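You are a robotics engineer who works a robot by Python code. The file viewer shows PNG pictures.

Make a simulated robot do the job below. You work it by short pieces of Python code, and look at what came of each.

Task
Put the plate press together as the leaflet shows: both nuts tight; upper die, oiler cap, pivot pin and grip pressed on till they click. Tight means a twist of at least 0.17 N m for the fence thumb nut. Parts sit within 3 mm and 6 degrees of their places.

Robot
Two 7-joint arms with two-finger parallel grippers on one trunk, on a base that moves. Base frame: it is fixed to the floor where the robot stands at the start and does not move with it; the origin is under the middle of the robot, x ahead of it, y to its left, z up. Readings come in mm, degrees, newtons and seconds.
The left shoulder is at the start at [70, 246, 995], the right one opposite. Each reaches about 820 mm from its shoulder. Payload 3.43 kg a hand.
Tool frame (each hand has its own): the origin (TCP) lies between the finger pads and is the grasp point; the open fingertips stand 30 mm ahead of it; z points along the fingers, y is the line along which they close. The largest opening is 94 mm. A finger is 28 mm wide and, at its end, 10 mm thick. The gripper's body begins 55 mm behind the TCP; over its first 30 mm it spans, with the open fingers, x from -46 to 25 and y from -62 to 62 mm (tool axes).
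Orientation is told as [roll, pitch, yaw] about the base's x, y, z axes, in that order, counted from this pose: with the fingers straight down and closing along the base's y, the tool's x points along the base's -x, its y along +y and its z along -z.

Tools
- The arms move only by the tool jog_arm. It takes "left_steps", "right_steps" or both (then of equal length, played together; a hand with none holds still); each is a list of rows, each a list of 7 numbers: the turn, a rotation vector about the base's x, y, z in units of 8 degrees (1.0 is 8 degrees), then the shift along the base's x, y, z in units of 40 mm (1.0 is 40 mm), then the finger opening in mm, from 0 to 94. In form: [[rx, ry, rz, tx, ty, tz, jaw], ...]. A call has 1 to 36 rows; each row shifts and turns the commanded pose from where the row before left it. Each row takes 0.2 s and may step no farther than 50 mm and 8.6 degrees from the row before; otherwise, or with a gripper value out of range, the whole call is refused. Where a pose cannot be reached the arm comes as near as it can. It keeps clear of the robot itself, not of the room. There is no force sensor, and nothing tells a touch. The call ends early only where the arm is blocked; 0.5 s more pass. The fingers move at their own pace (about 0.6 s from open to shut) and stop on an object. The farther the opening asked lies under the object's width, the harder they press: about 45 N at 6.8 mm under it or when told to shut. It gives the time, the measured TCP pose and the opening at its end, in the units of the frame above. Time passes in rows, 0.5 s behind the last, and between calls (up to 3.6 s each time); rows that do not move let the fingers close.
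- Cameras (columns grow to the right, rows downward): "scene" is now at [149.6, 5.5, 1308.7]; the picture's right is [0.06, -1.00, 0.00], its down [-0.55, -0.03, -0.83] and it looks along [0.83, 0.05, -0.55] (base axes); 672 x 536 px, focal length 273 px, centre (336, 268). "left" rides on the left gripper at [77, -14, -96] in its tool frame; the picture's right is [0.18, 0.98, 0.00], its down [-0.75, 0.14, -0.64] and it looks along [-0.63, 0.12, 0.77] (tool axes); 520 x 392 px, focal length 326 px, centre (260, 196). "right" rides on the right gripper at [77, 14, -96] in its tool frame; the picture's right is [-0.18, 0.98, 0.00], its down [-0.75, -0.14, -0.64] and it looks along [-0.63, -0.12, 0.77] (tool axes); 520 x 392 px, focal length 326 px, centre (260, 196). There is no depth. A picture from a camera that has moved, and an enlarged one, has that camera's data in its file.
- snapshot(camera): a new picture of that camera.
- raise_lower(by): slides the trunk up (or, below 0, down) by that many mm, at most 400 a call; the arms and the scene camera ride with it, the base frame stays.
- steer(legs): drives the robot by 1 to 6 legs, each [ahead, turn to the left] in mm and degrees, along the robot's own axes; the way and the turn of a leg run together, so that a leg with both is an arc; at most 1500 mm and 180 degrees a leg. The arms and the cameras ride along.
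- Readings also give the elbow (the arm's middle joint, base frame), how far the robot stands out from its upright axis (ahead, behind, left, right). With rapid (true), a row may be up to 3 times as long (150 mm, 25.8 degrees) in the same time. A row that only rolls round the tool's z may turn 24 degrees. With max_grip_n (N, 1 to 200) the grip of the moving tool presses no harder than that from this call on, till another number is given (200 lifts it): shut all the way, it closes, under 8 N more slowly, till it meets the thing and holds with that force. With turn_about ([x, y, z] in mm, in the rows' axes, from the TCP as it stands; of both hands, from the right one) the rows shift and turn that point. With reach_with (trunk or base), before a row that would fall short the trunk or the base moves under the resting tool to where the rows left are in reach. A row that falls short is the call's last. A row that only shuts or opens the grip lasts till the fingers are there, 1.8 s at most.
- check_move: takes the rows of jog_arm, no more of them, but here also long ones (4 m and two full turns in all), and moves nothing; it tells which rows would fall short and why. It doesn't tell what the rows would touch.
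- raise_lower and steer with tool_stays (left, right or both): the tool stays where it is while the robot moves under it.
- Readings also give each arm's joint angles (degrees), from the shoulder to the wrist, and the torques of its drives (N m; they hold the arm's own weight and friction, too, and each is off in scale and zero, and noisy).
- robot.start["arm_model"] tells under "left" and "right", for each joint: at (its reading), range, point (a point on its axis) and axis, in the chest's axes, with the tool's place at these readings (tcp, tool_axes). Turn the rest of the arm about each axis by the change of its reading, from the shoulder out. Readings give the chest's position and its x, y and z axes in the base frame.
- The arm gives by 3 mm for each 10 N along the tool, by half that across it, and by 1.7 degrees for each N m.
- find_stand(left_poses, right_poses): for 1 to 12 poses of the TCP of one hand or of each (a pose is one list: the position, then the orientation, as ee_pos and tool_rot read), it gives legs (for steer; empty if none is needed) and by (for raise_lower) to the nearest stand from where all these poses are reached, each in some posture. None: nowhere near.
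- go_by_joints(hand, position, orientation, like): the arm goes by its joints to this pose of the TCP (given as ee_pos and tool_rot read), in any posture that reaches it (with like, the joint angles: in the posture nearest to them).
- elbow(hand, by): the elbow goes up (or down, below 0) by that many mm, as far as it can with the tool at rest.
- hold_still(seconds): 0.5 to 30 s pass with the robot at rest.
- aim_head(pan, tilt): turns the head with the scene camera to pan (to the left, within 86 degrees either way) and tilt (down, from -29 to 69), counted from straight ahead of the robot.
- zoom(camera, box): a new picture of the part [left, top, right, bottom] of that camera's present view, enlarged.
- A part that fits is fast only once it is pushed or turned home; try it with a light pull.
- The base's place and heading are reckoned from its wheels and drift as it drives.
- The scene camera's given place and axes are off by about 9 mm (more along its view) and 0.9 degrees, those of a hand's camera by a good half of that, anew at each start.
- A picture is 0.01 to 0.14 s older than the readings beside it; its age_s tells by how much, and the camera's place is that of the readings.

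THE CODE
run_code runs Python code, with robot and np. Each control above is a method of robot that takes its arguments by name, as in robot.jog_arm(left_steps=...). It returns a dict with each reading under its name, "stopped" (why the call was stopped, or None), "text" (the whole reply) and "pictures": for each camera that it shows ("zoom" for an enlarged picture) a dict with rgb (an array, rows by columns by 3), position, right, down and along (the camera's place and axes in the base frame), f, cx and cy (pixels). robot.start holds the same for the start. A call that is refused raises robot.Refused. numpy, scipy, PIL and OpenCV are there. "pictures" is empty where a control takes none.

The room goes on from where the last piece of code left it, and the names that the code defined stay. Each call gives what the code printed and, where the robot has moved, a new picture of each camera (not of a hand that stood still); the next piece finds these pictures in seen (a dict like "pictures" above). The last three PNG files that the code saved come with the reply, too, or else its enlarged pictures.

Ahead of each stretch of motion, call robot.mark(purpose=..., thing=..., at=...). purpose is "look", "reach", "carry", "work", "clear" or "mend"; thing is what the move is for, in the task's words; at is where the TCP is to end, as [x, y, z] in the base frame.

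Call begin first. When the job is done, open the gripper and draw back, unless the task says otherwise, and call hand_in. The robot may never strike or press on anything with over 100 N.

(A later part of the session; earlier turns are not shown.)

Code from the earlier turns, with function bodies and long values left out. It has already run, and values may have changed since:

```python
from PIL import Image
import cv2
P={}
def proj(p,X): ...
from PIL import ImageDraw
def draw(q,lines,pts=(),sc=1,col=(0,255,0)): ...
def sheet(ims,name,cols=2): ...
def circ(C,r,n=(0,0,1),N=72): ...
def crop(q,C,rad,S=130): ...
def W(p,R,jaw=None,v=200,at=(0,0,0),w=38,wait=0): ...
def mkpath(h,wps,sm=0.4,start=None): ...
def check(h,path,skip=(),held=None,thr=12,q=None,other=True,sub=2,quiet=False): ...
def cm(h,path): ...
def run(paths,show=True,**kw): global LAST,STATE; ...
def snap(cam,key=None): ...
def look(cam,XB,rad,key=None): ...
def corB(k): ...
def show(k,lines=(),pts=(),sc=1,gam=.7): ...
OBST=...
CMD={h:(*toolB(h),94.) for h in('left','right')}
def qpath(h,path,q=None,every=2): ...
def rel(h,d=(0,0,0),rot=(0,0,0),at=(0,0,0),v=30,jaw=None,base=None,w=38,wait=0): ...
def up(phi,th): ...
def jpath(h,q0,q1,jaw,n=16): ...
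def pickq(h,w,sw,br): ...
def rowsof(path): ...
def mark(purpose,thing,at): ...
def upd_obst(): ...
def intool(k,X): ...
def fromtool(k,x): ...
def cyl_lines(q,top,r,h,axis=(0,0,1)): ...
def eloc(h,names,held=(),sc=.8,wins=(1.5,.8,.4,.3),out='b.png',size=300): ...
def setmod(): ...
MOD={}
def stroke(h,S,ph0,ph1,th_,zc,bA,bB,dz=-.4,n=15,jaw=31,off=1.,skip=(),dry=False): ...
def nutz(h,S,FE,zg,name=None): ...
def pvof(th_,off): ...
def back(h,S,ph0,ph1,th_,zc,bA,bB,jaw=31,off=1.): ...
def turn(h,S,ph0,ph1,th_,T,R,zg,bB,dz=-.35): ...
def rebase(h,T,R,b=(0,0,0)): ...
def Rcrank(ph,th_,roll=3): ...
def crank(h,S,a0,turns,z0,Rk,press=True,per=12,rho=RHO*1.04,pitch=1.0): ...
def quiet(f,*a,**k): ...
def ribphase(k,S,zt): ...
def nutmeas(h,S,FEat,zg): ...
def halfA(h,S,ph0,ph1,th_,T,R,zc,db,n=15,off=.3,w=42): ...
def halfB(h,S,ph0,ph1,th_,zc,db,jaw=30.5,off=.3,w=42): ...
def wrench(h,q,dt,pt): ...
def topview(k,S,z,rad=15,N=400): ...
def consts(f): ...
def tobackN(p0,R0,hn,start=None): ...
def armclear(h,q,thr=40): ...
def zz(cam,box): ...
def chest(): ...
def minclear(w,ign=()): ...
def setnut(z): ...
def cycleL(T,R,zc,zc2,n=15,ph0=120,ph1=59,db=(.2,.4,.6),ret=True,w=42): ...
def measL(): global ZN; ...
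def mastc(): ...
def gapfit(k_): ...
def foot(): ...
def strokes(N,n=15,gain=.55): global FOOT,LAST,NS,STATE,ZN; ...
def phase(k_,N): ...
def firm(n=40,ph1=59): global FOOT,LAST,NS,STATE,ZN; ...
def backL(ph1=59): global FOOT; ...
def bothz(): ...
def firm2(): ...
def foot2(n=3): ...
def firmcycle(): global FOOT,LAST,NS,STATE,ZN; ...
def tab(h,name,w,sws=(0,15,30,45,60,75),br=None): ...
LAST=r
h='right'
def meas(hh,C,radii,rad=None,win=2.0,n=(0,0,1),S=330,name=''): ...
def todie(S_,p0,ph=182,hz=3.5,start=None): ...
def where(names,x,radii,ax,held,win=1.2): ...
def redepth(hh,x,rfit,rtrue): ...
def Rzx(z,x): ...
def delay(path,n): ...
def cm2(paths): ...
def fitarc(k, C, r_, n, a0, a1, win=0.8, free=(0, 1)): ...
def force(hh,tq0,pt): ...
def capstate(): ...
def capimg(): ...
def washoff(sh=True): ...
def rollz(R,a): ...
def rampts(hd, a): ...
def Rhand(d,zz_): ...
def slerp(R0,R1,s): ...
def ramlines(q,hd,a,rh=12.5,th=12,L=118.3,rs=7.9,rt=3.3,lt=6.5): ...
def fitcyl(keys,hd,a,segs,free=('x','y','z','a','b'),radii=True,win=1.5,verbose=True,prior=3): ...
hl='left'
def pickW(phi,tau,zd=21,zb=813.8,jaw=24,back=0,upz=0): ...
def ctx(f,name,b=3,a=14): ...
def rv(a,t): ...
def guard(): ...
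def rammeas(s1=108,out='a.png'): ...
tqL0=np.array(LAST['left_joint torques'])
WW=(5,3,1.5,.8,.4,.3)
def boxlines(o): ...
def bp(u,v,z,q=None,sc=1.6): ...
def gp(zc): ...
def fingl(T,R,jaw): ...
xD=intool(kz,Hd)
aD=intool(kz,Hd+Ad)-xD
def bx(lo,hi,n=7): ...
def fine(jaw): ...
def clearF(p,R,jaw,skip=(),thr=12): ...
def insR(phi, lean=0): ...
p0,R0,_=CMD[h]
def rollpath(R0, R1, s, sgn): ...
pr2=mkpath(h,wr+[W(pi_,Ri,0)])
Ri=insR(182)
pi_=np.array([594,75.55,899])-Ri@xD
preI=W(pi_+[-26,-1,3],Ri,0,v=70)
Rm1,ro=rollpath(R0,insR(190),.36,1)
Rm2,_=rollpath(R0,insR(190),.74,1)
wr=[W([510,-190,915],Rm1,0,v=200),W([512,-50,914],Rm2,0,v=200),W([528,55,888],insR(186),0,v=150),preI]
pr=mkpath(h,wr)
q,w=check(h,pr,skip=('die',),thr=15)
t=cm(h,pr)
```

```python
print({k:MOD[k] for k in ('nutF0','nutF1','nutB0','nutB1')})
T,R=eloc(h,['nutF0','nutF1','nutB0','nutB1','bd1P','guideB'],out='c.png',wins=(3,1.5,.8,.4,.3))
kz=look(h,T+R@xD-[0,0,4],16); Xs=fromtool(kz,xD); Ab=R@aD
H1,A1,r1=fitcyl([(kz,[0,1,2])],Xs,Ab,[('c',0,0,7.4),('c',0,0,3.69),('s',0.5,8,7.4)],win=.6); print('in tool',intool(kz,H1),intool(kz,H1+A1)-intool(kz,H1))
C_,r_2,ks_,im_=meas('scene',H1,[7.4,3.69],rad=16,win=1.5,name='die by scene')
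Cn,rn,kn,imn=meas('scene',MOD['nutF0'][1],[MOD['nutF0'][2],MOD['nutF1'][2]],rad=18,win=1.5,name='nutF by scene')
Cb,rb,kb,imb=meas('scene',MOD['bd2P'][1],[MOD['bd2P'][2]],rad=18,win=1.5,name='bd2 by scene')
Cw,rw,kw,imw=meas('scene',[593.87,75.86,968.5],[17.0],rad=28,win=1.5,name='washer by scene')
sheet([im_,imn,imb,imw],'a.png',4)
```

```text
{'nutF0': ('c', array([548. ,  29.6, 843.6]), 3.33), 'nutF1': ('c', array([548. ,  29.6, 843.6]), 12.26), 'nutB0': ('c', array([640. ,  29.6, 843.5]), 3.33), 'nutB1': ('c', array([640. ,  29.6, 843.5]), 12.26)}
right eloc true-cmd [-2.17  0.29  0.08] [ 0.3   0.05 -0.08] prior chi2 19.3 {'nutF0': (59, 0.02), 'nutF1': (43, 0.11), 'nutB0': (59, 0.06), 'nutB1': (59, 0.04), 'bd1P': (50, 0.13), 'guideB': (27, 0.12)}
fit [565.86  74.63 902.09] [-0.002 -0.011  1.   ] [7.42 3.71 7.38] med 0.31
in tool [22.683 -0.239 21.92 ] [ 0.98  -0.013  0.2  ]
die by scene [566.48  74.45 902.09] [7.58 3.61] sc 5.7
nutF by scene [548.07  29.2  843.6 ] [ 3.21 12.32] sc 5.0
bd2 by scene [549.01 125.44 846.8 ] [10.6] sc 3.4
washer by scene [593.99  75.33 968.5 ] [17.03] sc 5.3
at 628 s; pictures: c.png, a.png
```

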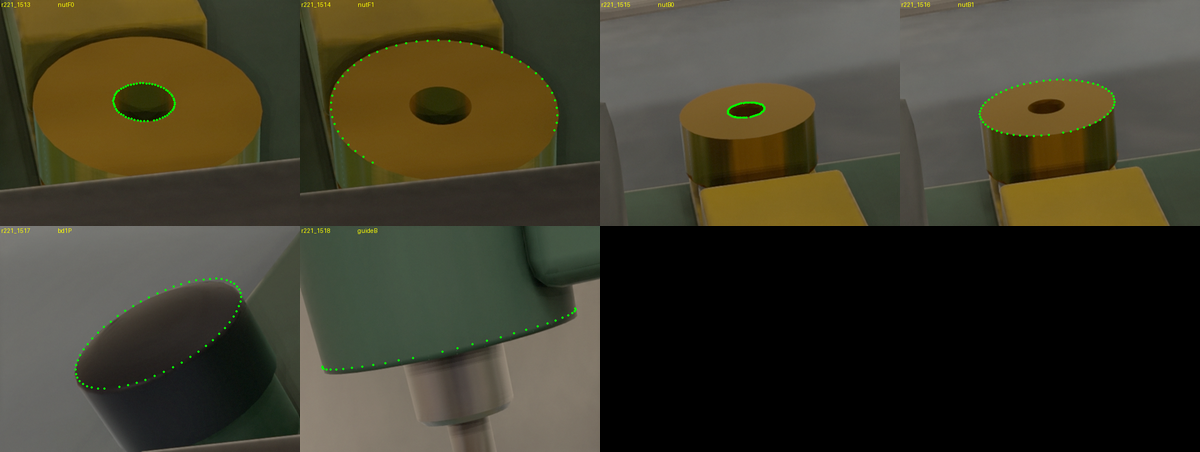

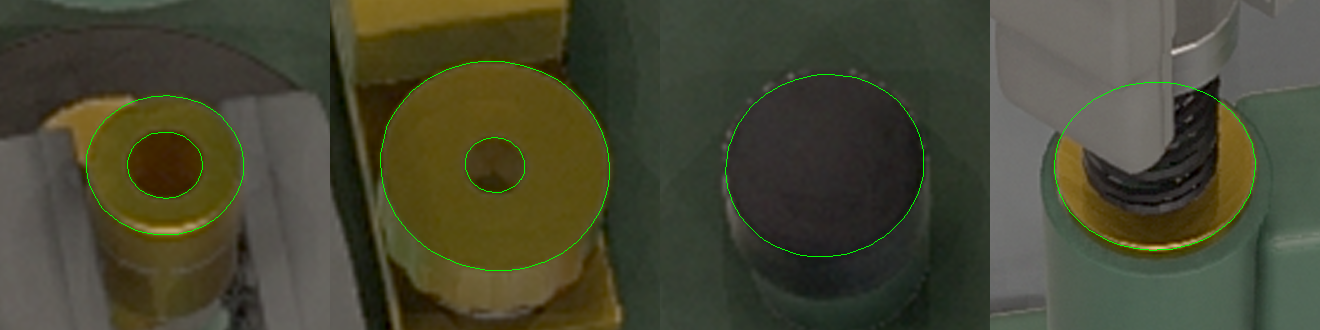

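```python
xD=np.array([22.42,-.29,22.5]); aD=np.array([.98,-.015,.2]);aD/=np.linalg.norm(aD)
def planeimg(k,X0,cy,cz,half,S=600):
    q=corB(k);ys=cy+np.linspace(half,-half,S);zs=cz+np.linspace(half,-half,S);Y_,Z_=np.meshgrid(ys,zs);uv=proj(q,np.stack([np.full(S*S,X0),Y_.ravel(),Z_.ravel()],1)).astype(np.float32)
    im=cv2.remap(P[k]['rgb'],uv[:,0].reshape(S,S),uv[:,1].reshape(S,S),cv2.INTER_CUBIC);return im,ys,zs
kp=look(h,np.array([594,75.5,906.]),13)
im,ys,zs=planeimg(kp,594.,75.5,906,12)
g2=cv2.GaussianBlur(im.astype(np.float32),(0,0),2)
for z0,z1 in ((903.5,906),(911,914)):
    m=(zs>z0)&(zs<z1);pf=np.linalg.norm(np.gradient(g2[m].mean(0),axis=0),axis=1);print(z0,[(round(ys[i],2),round(float(pf[i]),2)) for i in range(1,599) if pf[i]>pf[i-1] and pf[i]>pf[i+1] and pf[i]>.25])
m=(ys>75)&(ys<76);pf=np.linalg.norm(np.gradient(g2[:,m].mean(1),axis=0),axis=1);print([(round(zs[i],2),round(float(pf[i]),2)) for i in range(1,599) if pf[i]>pf[i-1] and pf[i]>pf[i+1] and pf[i]>.25])
I=Image.fromarray(np.clip((im/255.)**.6*255*1.3-40,0,255).astype(np.uint8));D=ImageDraw.Draw(I)
for z in range(896,918,2): v=np.interp(-z,-zs,np.arange(600));D.line([(0,v),(25,v)],fill='yellow');D.text((28,v-5),str(z),fill='yellow')
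for y in range(66,88,2): u=np.interp(-y,-ys,np.arange(600));D.line([(u,580),(u,600)],fill='yellow');D.text((u-5,568),str(y),fill='yellow')
I.save('a.png')
```

```text
903.5 [(np.float64(79.05), 3.13), (np.float64(78.77), 2.46), (np.float64(78.32), 2.11), (np.float64(77.2), 0.74), (np.float64(76.72), 1.01), (np.float64(75.0), 0.69), (np.float64(72.6), 3.68), (np.float64(72.15), 3.01), (np.float64(71.87), 4.76)]
911 [(np.float64(83.61), 5.34), (np.float64(83.05), 2.4), (np.float64(82.13), 0.91), (np.float64(79.73), 0.91), (np.float64(79.21), 0.58), (np.float64(78.36), 1.06), (np.float64(77.08), 0.44), (np.float64(76.52), 0.42), (np.float64(75.6), 0.64), (np.float64(75.04), 0.52), (np.float64(74.76), 0.55), (np.float64(74.08), 0.77), (np.float64(73.84), 0.78), (np.float64(72.92), 0.4), (np.float64(72.72), 0.29), (np.float64(72.27), 0.4), (np.float64(71.51), 0.83), (np.float64(70.51), 0.84), (np.float64(69.39), 1.92), (np.float64(68.59), 2.02), (np.float64(68.03), 1.86), (np.float64(67.67), 2.43), (np.float64(67.39), 6.59), (np.float64(67.11), 0.26)]
[(np.float64(917.92), 0.34), (np.float64(917.48), 2.57), (np.float64(916.96), 2.16), (np.float64(916.76), 1.73), (np.float64(912.87), 0.43), (np.float64(909.75), 0.46), (np.float64(909.35), 0.26), (np.float64(908.98), 1.13), (np.float64(908.1), 7.02), (np.float64(907.78), 1.76), (np.float64(907.22), 3.0), (np.float64(906.66), 2.19), (np.float64(906.46), 1.86), (np.float64(902.45), 0.25), (np.float64(901.53), 2.85), (np.float64(901.13), 0.68), (np.float64(900.73), 15.38), (np.float64(900.41), 0.29), (np.float64(896.96), 8.61), (np.float64(896.28), 0.29), (np.float64(895.96), 0.31), (np.float64(895.44), 1.7), (np.float64(894.68), 1.45)]
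at 628 s; pictures: a.png
```

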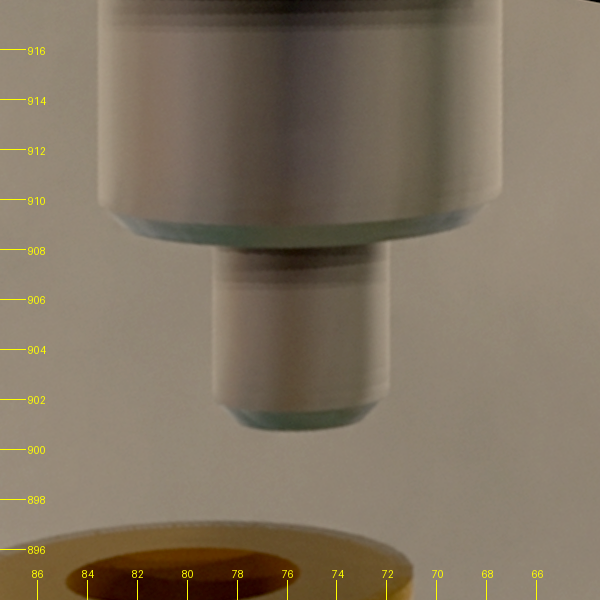

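```python
PIN=np.array([594.0,75.46,901.2])
Xs=fromtool(kp,xD); Ab=R@aD; print(Xs,Ab)
rot_=np.degrees(np.cross(Ab,[0,0,1.]))*[1,1,0]
dd=PIN+[-.6,0,-1.7]-Xs; print(dd,rot_)
w1=rel(h,dd*[.45,1,1],rot=rot_,at=xD,v=35); w2=rel(h,dd,rot=rot_,at=xD,v=25)
pr=mkpath(h,[w1,w2]); print(clearF(pr[-1][0]+[-2.2,.3,0],pr[-1][1],14,skip=('die',)))
tqR0=np.array(LAST['right_joint torques'])
run({h:pr},show=False); print(force(h,tqR0,CMD[h][0]))
def diemeas(wins=(3,1.5,.8,.4,.3)):
    T,R=eloc(h,['nutB0','nutB1','bd1P','guideB'],out='c.png',wins=wins)
    kp=look(h,np.array([594,75.5,902.]),16); Xs=fromtool(kp,xD); Ab=R@aD; print('socket',Xs,'off',Xs-PIN,'axis',Ab)
    show(kp,cyl_lines(corB(kp),Xs,7.45,19,Ab)[:2]+[circ(Xs,3.7,Ab),circ(PIN+[0,0,.7],3.5,(0,0,1)),circ(PIN+[0,0,9],8,(0,0,1))],sc=1.6,gam=.55).save('a.png')
    return T,R,Xs,Ab,kp
T,R,Xs,Ab,kp=diemeas()
```

```text
[566.478  74.71  901.948] [-0.003 -0.009  1.   ]
[26.922  0.75  -2.448] [-0.508  0.162  0.   ]
[(6.6, 'flange', 'bench'), (6.9, 'conn', 'bench'), (7.0, 'body', 'nutF'), (10.1, 'conn', 'plate'), (11.8, 'fing', 'ldieP')]
[ 4.8  0.5 -1. ]
right eloc true-cmd [-1.94  0.31 -0.34] [ 0.24  0.11 -0.19] prior chi2 23.8 {'nutB0': (59, 0.23), 'nutB1': (59, 0.19), 'bd1P': (21, 0.11), 'guideB': (26, 0.11)}
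socket [593.67   75.474 899.06 ] off [-0.33   0.014 -2.14 ] axis [0.001 0.001 1.   ]
at 629 s; pictures: scene, right, c.png, a.png
```

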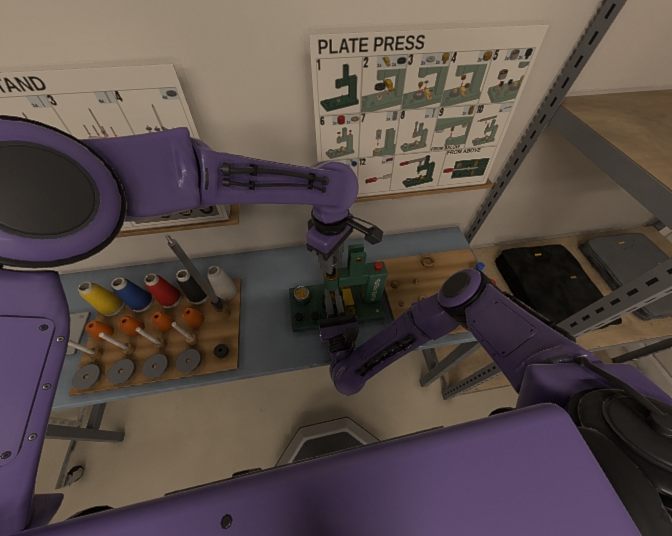

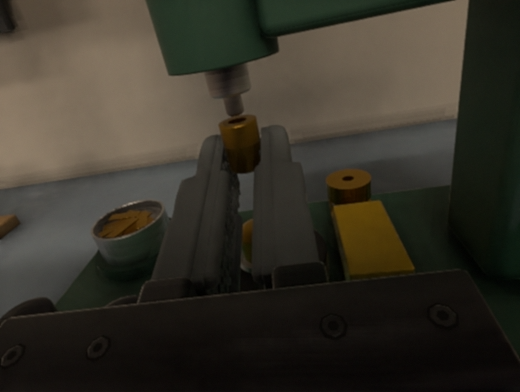

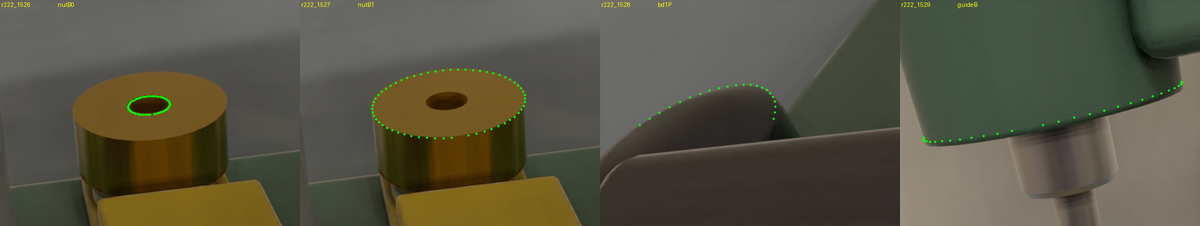

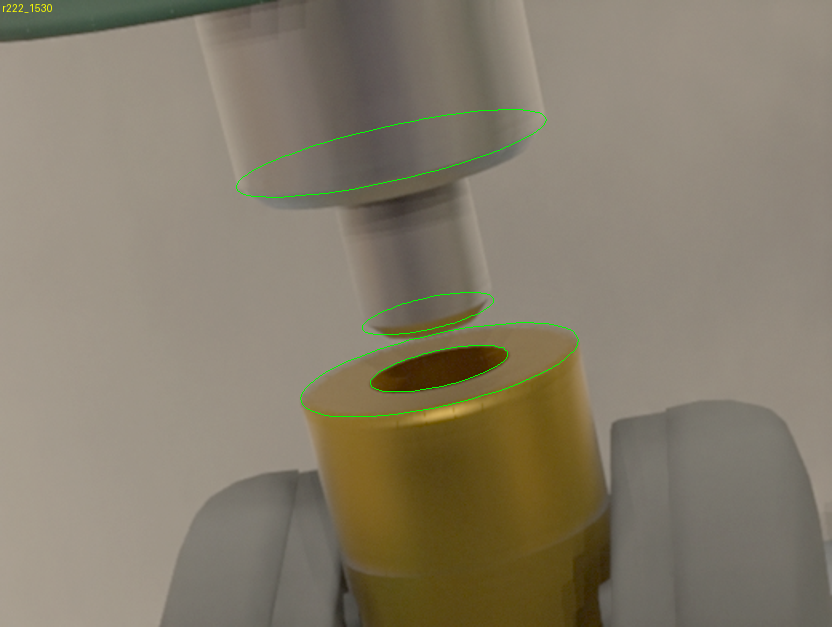

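```python
mark('work','upper die',CMD[h][0]+[0,0,10])
tqR0=np.array(LAST['right_joint torques']); tqL1=np.array(LAST['left_joint torques'])
pr=mkpath(h,[rel(h,[.15,0,6.5],v=9)])
run({h:pr},show=False); print(force(h,tqR0,Xs), force(hl,tqL1,CMD[hl][0]), force(hl,tqL0,CMD[hl][0]))
T,R,Xs,Ab,kp=diemeas(WW)
```

```text
[-3.1 -2.4  4.7] [ 0.7  0.3 -0.3] [ -2.    1.9 -10.4]
bd1P hidden
right eloc true-cmd [-2.33 -0.04 -0.35] [ 0.15  0.12 -0.13] prior chi2 16.2 {'nutB0': (59, 0.08), 'nutB1': (59, 0.05), 'guideB': (27, 0.28)}
socket [593.427  75.19  905.544] off [-0.573 -0.27   4.344] axis [0.001 0.003 1.   ]
at 631 s; pictures: scene, right, c.png, a.png
```

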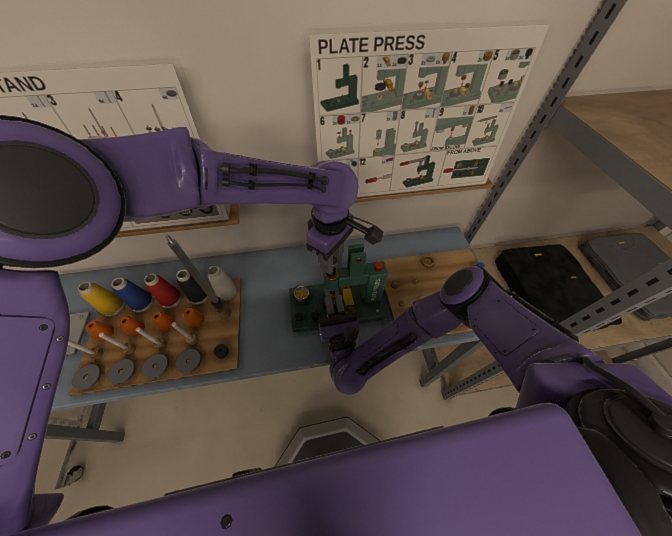

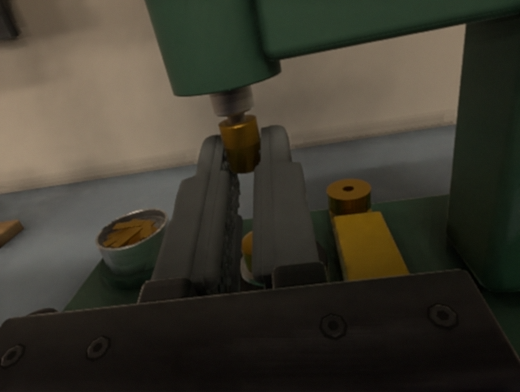

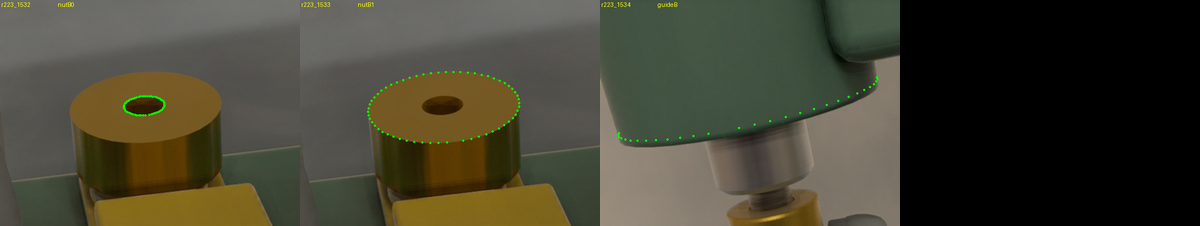

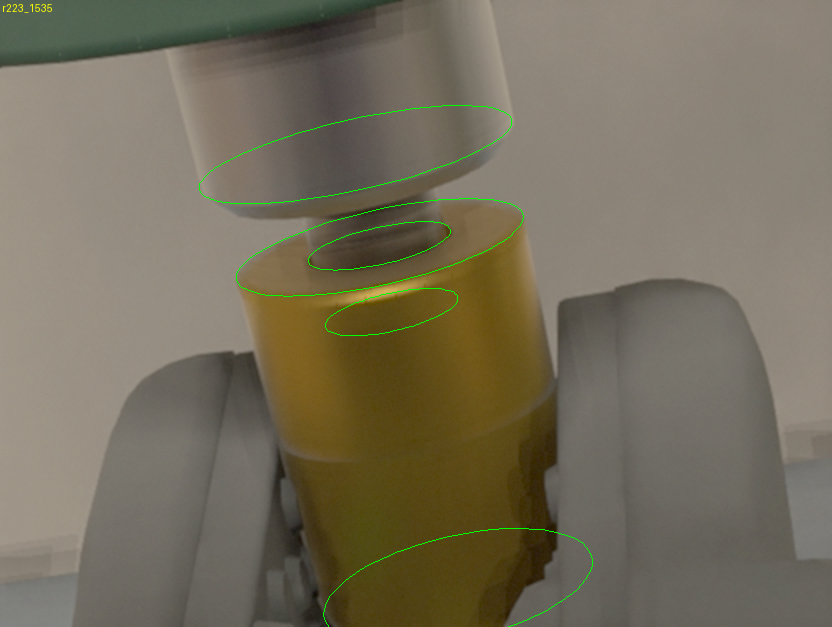

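```python
tqR1=np.array(LAST['right_joint torques'])
pl=mkpath(hl,[rel(hl,[0,0,-5.5],v=10)]); pr=mkpath(h,[rel(h,[.3,.15,7],v=7)])
run({h:pr,hl:pl},show=False); print(force(h,tqR1,Xs), force(hl,tqL0,CMD[hl][0]))
def pinimg(out='b.png'):
    kp=look(h,np.array([594,75.5,906.]),15); im,ys,zs=planeimg(kp,594.,75.5,904,14)
    I=Image.fromarray(np.clip((im/255.)**.6*255*1.3-40,0,255).astype(np.uint8));D=ImageDraw.Draw(I)
    for z in range(892,918,2): v=np.interp(-z,-zs,np.arange(600));D.line([(0,v),(25,v)],fill='yellow');D.text((28,v-5),str(z),fill='yellow')
    I.save(out); return I
T,R,Xs,Ab,kp=diemeas(WW); I1=pinimg()
```

```text
[-0.5  1.2 19.1] [ -0.    1.  -25.5]
bd1P hidden
right eloc true-cmd [-3.52 -0.36 -3.15] [ 0.    0.66 -0.08] prior chi2 57.4 {'nutB0': (59, 0.14), 'nutB1': (59, 0.09), 'guideB': (21, 0.13)}
socket [592.788  75.096 909.574] off [-1.212 -0.364  8.374] axis [0.011 0.005 1.   ]
at 632 s; pictures: scene, right, c.png, a.png, b.png
```

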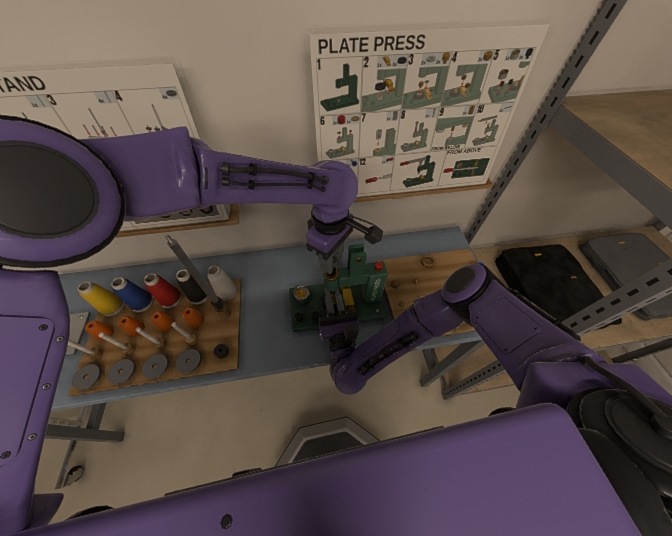

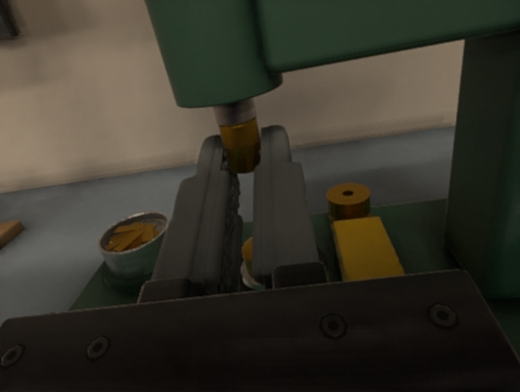

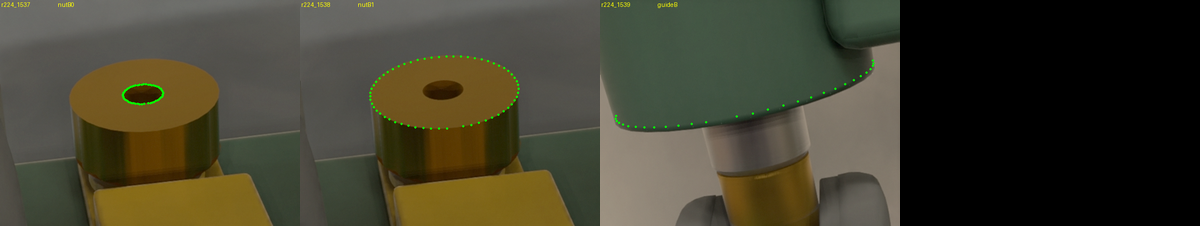

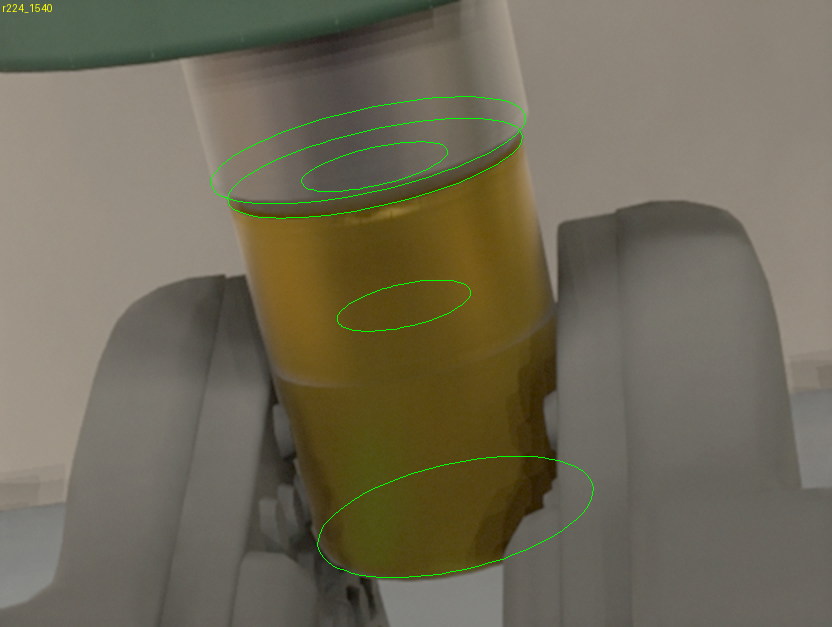

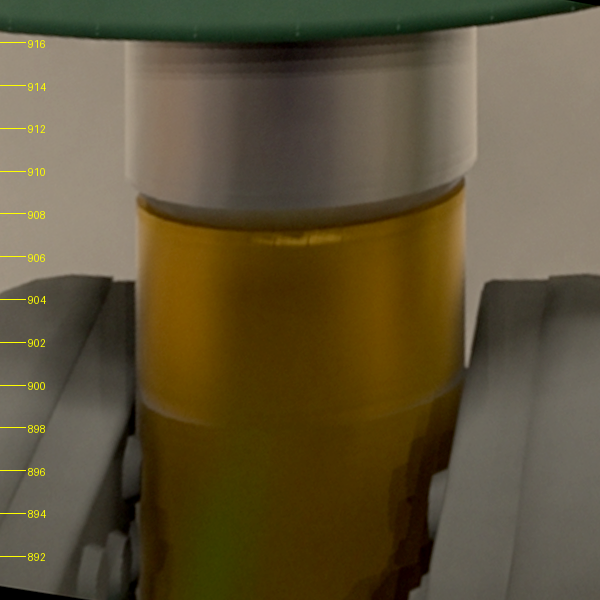

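```python
zR0=CMD[h][0][2]-7
pl=mkpath(hl,[rel(hl,[0,0,-2],v=10)]); pr=mkpath(h,[rel(h,[0,0,1.6],v=5)])
run({h:pr,hl:pl},show=False); print('press',force(h,tqR1,Xs), force(hl,tqL0,CMD[hl][0]))
I1=pinimg()
pr=mkpath(h,[rel(h,[0,0,zR0+3.0-CMD[h][0][2]],v=7)]); pl=delay(mkpath(hl,[rel(hl,[0,0,9.5],v=12)]),1)
run({h:pr,hl:pl},show=False); print('pull',force(h,tqR1,Xs),force(h,tqR0,Xs), force(hl,tqL0,CMD[hl][0]))
T,R,Xs,Ab,kp=diemeas(WW); I2=pinimg(); sheet([I1,I2],'b.png')
```

```text
press [-0.6  1.1 29.3] [  1.5  -1.4 -31.8]
pull [3.  4.1 4.4] [0.  1.8 8.9] [-1.9  1.4 -5.9]
bd1P hidden
right eloc true-cmd [-1.9   0.67  0.09] [ 0.3  -0.12 -0.06] prior chi2 21.5 {'nutB0': (59, 0.05), 'nutB1': (59, 0.03), 'guideB': (27, 0.32)}
socket [594.047  76.    909.061] off [0.047 0.54  7.861] axis [-0.003 -0.     1.   ]
at 635 s; pictures: scene, c.png, a.png, b.png
```

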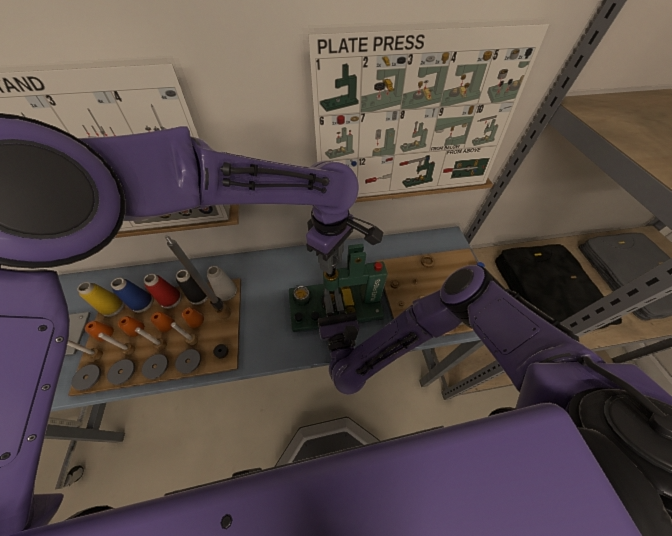

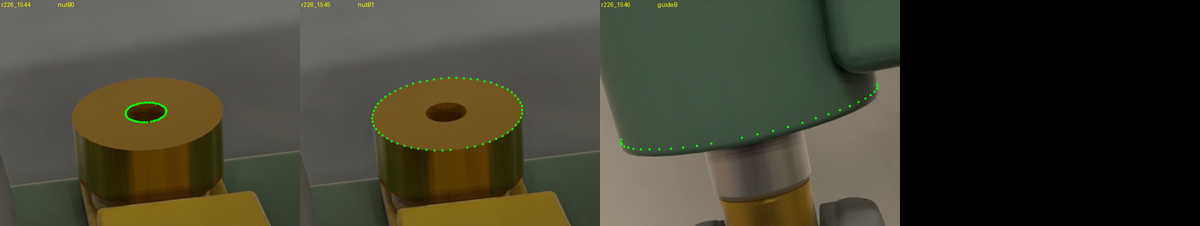

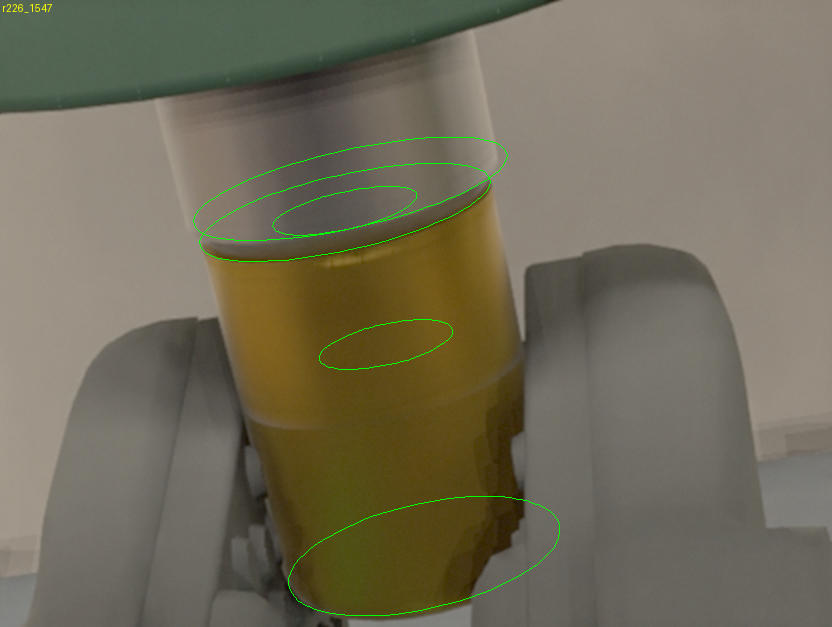

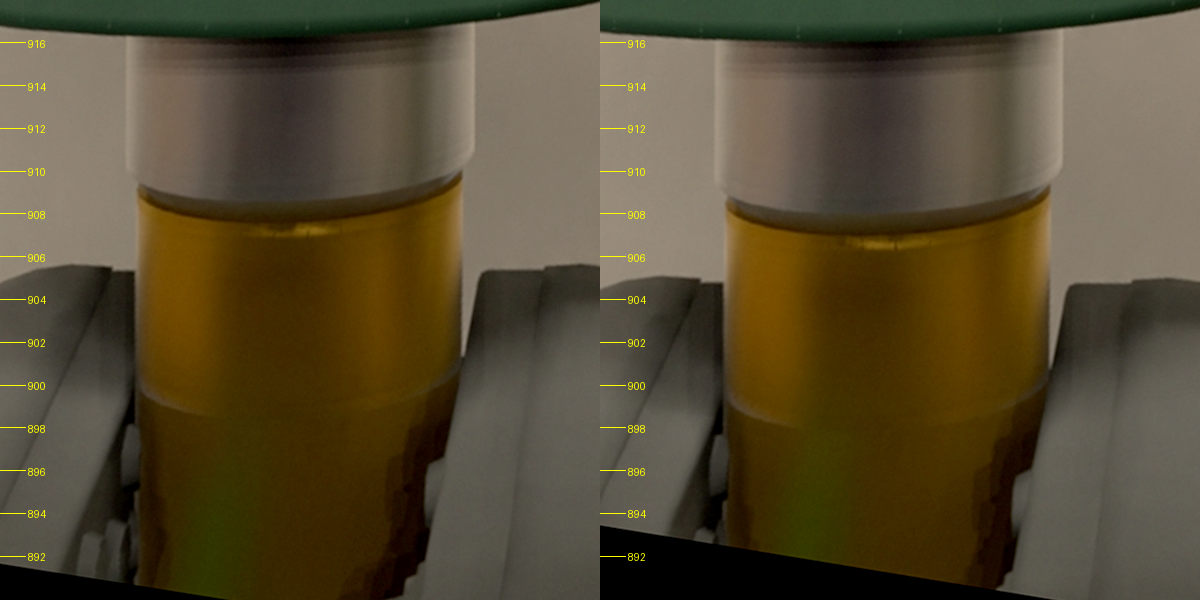

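```python
def levR(th,phi=90): return up(phi,th)
print(levR(45).T.round(2))
for dch in (0,-80,-160):
    DCH=np.array([0,0,dch]); print('DCH',dch)
    for th in (35,45,55):
        R=levR(th)
        tab(hl,'pick th%d'%th,W(np.array([475,-165,833])-18*R[:,2],R),(0,20,40,60,80))
        tab(hl,'  place',W(np.array([594,129,1033])-18*R[:,2],R),(0,20,40,60,80))
DCH=np.zeros(3)
```

```text
[[-0.   -0.71  0.71]
 [-1.    0.    0.  ]
 [-0.   -0.71 -0.71]]
DCH 0
pick th35 
  place 0:140 -13 15 99 68 -48 76 | 0:140 -13 15 99 -136 48 -128 | 20:134 2 26 99 36 -37 91 | 40:125 15 39 99 -1 -34 118 | 60:112 26 56 99 -33 -42 143 | 60:112 26 56 99 124 42 -58 | 80:95 33 76 99 -52 -56 159 | 80:95 33 76 99 97 56 -50
pick th45 
  place 0:137 -11 12 101 83 -54 63 | 0:137 -11 12 101 -125 54 -145 | 20:132 4 23 101 56 -40 71 | 20:132 4 23 101 -144 40 -129 | 40:124 18 36 101 19 -32 93 | 60:111 29 53 101 -19 -34 123 | 60:111 29 53 101 142 34 -73 | 80:93 37 74 101 -45 -46 145 | 80:93 37 74 101 110 46 -58
pick th55 80:67 -17 57 59 -37 -6 120 | 80:67 -17 57 59 138 6 -62
  place 0:133 -10 9 101 96 -64 56 | 0:133 -10 9 101 -118 64 -158 | 20:129 5 20 101 73 -48 57 | 20:129 5 20 101 -132 48 -147 | 40:121 20 33 101 42 -35 71 | 40:121 20 33 101 -156 35 -127 | 60:108 32 51 101 1 -31 99 | 80:91 40 73 101 -32 -39 126 | 80:91 40 73 101 127 39 -73
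DCH -80
pick th35 
  place 0:150 -10 17 100 62 -55 90 | 0:150 -10 17 100 -147 55 -119 | 20:144 4 28 100 33 -46 104 | 40:134 17 42 100 0 -44 126 | 40:134 17 42 100 157 44 -76 | 60:120 28 59 100 -25 -51 148 | 60:120 28 59 100 126 51 -59 | 80:102 33 80 100 -43 -65 164 | 80:102 33 80 100 101 65 -51
pick th45 80:79 -16 66 71 82 26 -10
  place 0:148 -8 14 102 77 -59 77 | 0:148 -8 14 102 -134 59 -134 | 20:142 6 25 102 50 -46 86 | 20:142 6 25 102 -153 46 -117 | 40:133 20 38 102 17 -39 106 | 60:120 31 56 102 -15 -42 132 | 60:120 31 56 102 141 42 -70 | 80:101 38 78 102 -39 -54 151 | 80:101 38 78 102 112 54 -56
pick th55 80:77 -12 64 74 85 11 -8
  place 0:145 -7 11 103 91 -67 67 | 0:145 -7 11 103 -125 67 -148 | 20:140 8 22 103 67 -51 71 | 20:140 8 22 103 -139 51 -135 | 40:131 22 35 103 36 -40 85 | 60:118 34 53 103 0 -37 111 | 80:99 41 76 103 -30 -45 136 | 80:99 41 76 103 126 45 -67
DCH -160
pick th35 80:89 -17 76 73 81 48 -14
  place 0:158 -7 18 96 59 -65 103 | 0:158 -7 18 96 -156 65 -112 | 20:151 6 30 96 32 -57 116 | 40:141 19 45 96 5 -56 134 | 40:141 19 45 96 155 56 -75 | 60:127 28 63 96 -17 -62 152 | 60:127 28 63 96 128 62 -60 | 80:109 32 84 96 104 74 -53
pick th45 60:100 -17 62 79 105 20 -9 | 80:87 -12 74 79 81 33 -7
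  place 0:157 -6 15 100 72 -67 91 | 0:157 -6 15 100 -143 67 -125 | 20:151 8 27 100 47 -55 100 | 40:141 21 41 100 17 -49 118 | 60:127 32 59 100 -10 -52 139 | 60:127 32 59 100 142 52 -68 | 80:108 37 82 100 -30 -62 157 | 80:108 37 82 100 115 62 -56
pick th55 60:98 -14 59 83 105 4 -3 | 80:85 -9 71 83 79 19 0
  place 0:154 -5 12 102 86 -71 81 | 0:154 -5 12 102 -133 71 -138 | 20:149 9 23 102 62 -57 86 | 20:149 9 23 102 -147 57 -124 | 40:140 24 37 102 33 -47 100 | 60:127 35 55 102 1 -45 122 | 60:127 35 55 102 158 45 -81 | 80:107 41 79 102 -24 -52 144 | 80:107 41 79 102 127 52 -63
at 635 s; pictures: none, as the robot has not moved
```

```python
RLw=levR(28); LG=np.array([594,184,1033.])
pLg=LG-17*RLw[:,2]; waitL=W(pLg-85*RLw[:,2],RLw,30,v=150)
pL,RLc,_=CMD[hl]
pl=[(pL,RLc,0.),(pL,RLc,38.),(pL,RLc,38.)]+mkpath(hl,[W(pL+[0,2,38],RLc,38,v=90),waitL],start=(pL,RLc,38.))[1:]
q,w=check(hl,pl,skip=('ramP','springP'),thr=40); t=cm(hl,pl); print(OBST['mast'],OBST['kit'],OBST['cones'])
tab(hl,'wait',waitL,(0,20,40,60),br=-1)
```

```text
left 14 rows; ik err 0.1 q [138.  28.  37. 104.  -8. -53. 131.] elbow [ 358.  515. 1430.] | close: [((8.1, 2), ('fing', 'cheeks')), ((11.6, 1), ('tip', 'cheeks')), ((34.9, 2), ('tip', 'bwP')), ((38.3, 1), ('tip', 'guide')), ((38.4, 2), ('tip', 'beam'))]
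every row is in reach
('c', 596, 363, 8, 800, 1148) ('b', [450, 325, 800], [706, 700, 860]) ('b', [620, 330, 800], [700, 700, 925])
wait 0:152 -4 9 104 52 -58 89 | 20:148 11 20 104 24 -51 105 | 40:140 26 34 104 -3 -52 126 | 60:126 38 52 104 -26 -61 146
at 635 s; pictures: scene
```

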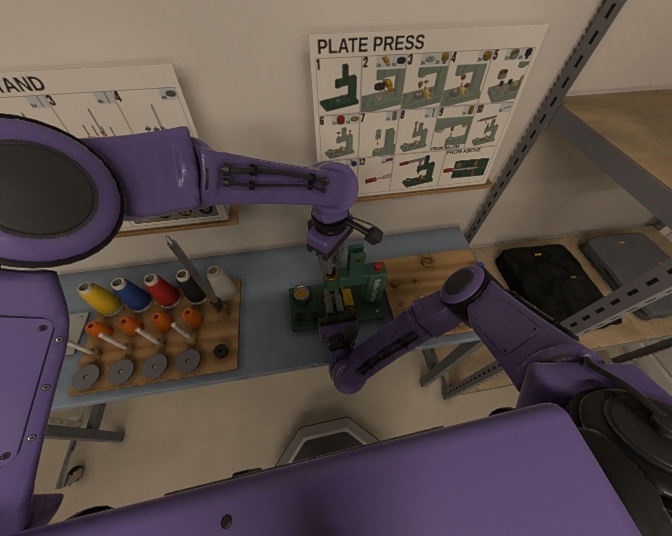

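```python
TLm,RLm=eloc(hl,['bwP0','bd1P','bd2P','bush0'],out=None,wins=WW)
kc=snap(hl); kc2=look(hl,np.array([594,28,1040.]),24); qc=corB(kc2)
def cheekl(x0=577.3,x1=587,x2=601,x3=610.7,y0=1,y1=35,zt=1048,zb=965):
    L=[]
    for a,b in((x0,x1),(x2,x3)):
        L.append(np.array([[a,y0,zt],[b,y0,zt],[b,y1,zt],[a,y1,zt],[a,y0,zt]]))
        for xx in (a,b): L.append(np.array([[xx,y1,zt],[xx,y1,zb]]))
    return L
show(kc2,cheekl(),sc=1.8,gam=.6).save('a.png')
ksc=look('scene',np.array([594,18,1040.]),40); draw(crop(corB(ksc),np.array([594,18,1035.]),38,700),cheekl()).save('b.png')
```

```text
left eloc true-cmd [ 0.88 -1.25  1.54] [-0.18 -0.58  0.4 ] prior chi2 46.6 {'bwP0': (21, 0.2), 'bd1P': (35, 0.14), 'bd2P': (56, 0.1), 'bush0': (59, 0.06)}
at 635 s; pictures: a.png, b.png
```

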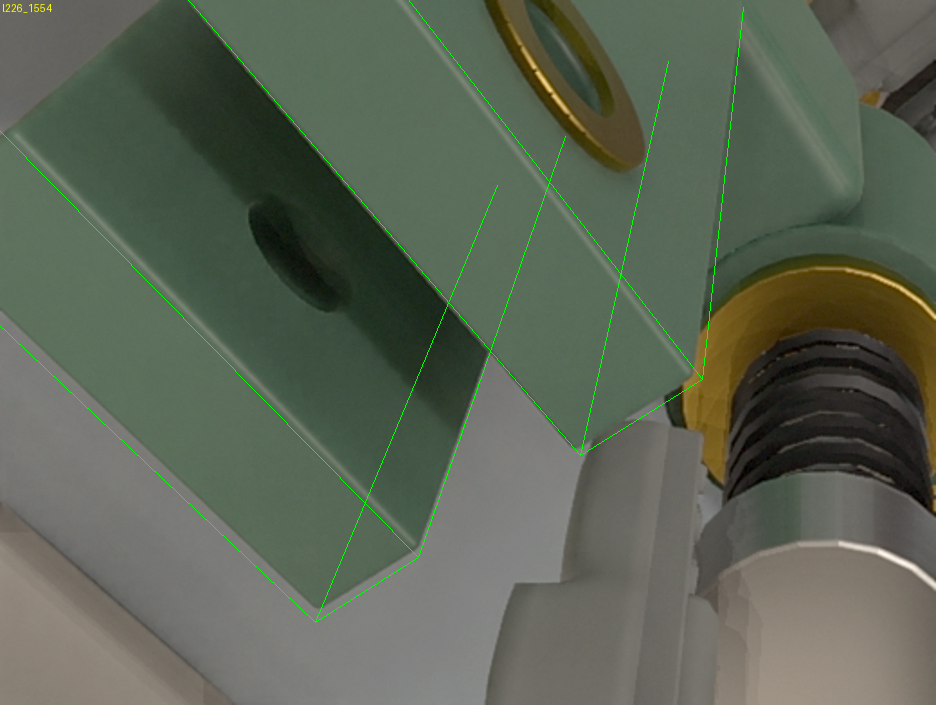

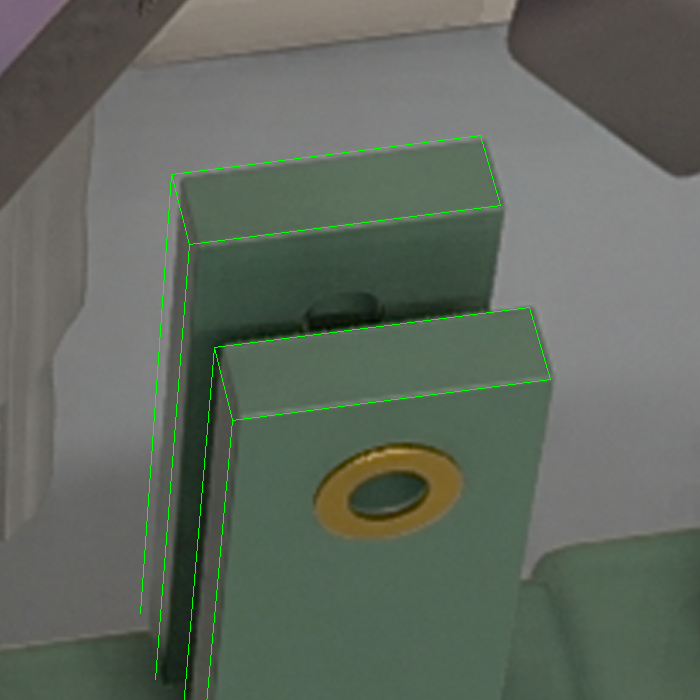

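```python
mark('clear','ram',waitL['p'])
run({hl:pl},show=False); print('after release',force(h,tqR1,Xs),force(h,tqR0,Xs))
T,R,Xs,Ab,kp=diemeas(WW); I1=pinimg()
```

```text
after release [ 4.2  5.3 -0.7] [1.2 2.9 3.7]
bd1P hidden
right eloc true-cmd [-1.08  0.8   0.97] [ 0.34 -0.35 -0.01] prior chi2 26.6 {'nutB0': (59, 0.04), 'nutB1': (59, 0.02), 'guideB': (26, 0.31)}
socket [594.755  76.126 910.01 ] off [0.755 0.666 8.81 ] axis [-0.007 -0.001  1.   ]
at 639 s; pictures: scene, left, c.png, a.png, b.png
```

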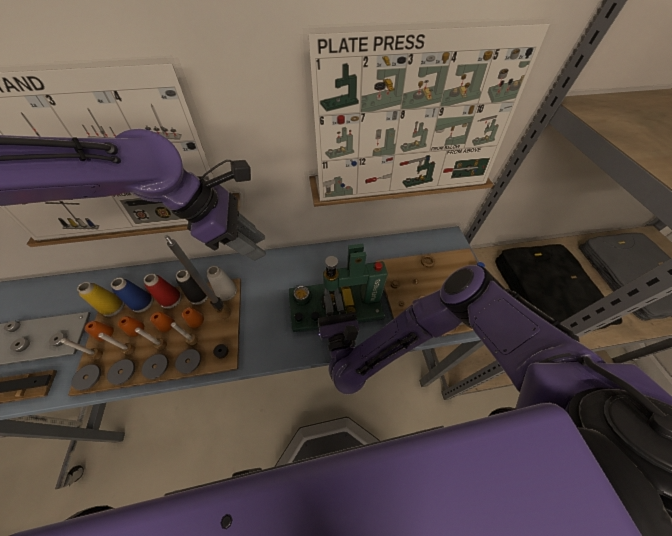

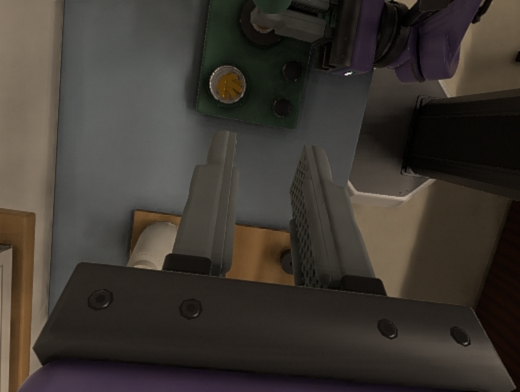

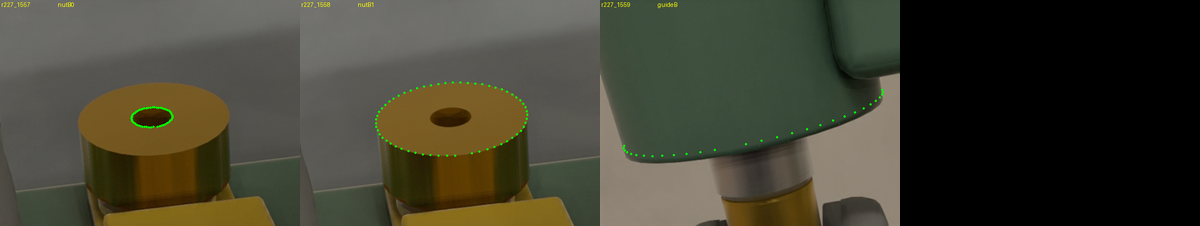

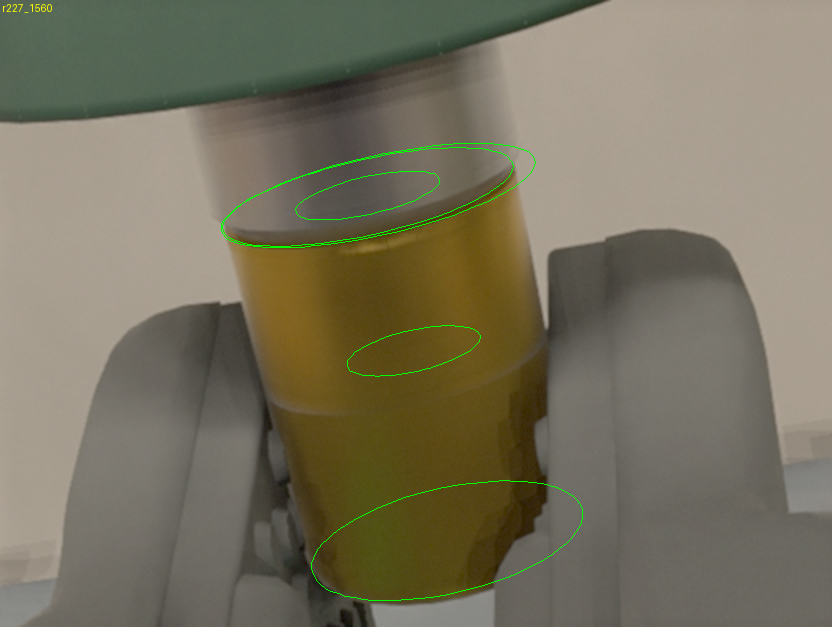

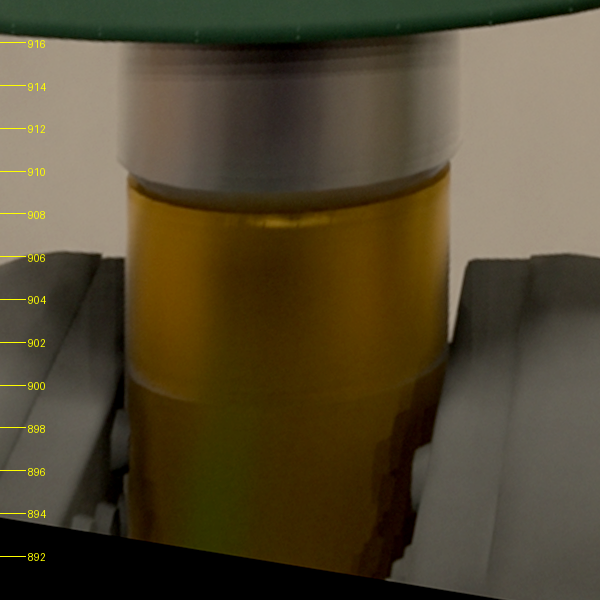

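```python
mark('work','upper die',CMD[h][0]+[0,0,-2])
tqR2=np.array(LAST['right_joint torques'])
pr=mkpath(h,[rel(h,[-.4,-.3,-2.1],v=4)])
run({h:pr},show=False); print('pull',force(h,tqR2,Xs),force(h,tqR0,Xs))
T,R,Xs,Ab,kp=diemeas(WW); I2=pinimg(); sheet([I1,I2],'b.png')
```

```text
pull [-1.9 -0.9 -3.5] [-0.7  2.   0.2]
bd1P hidden
right eloc true-cmd [-0.68  1.06  3.09] [ 0.43 -0.45  0.  ] prior chi2 47.9 {'nutB0': (59, 0.04), 'nutB1': (59, 0.02), 'guideB': (26, 0.26)}
socket [594.707  76.051 910.06 ] off [0.707 0.591 8.86 ] axis [-0.009 -0.002  1.   ]
at 640 s; pictures: scene, c.png, a.png, b.png
```

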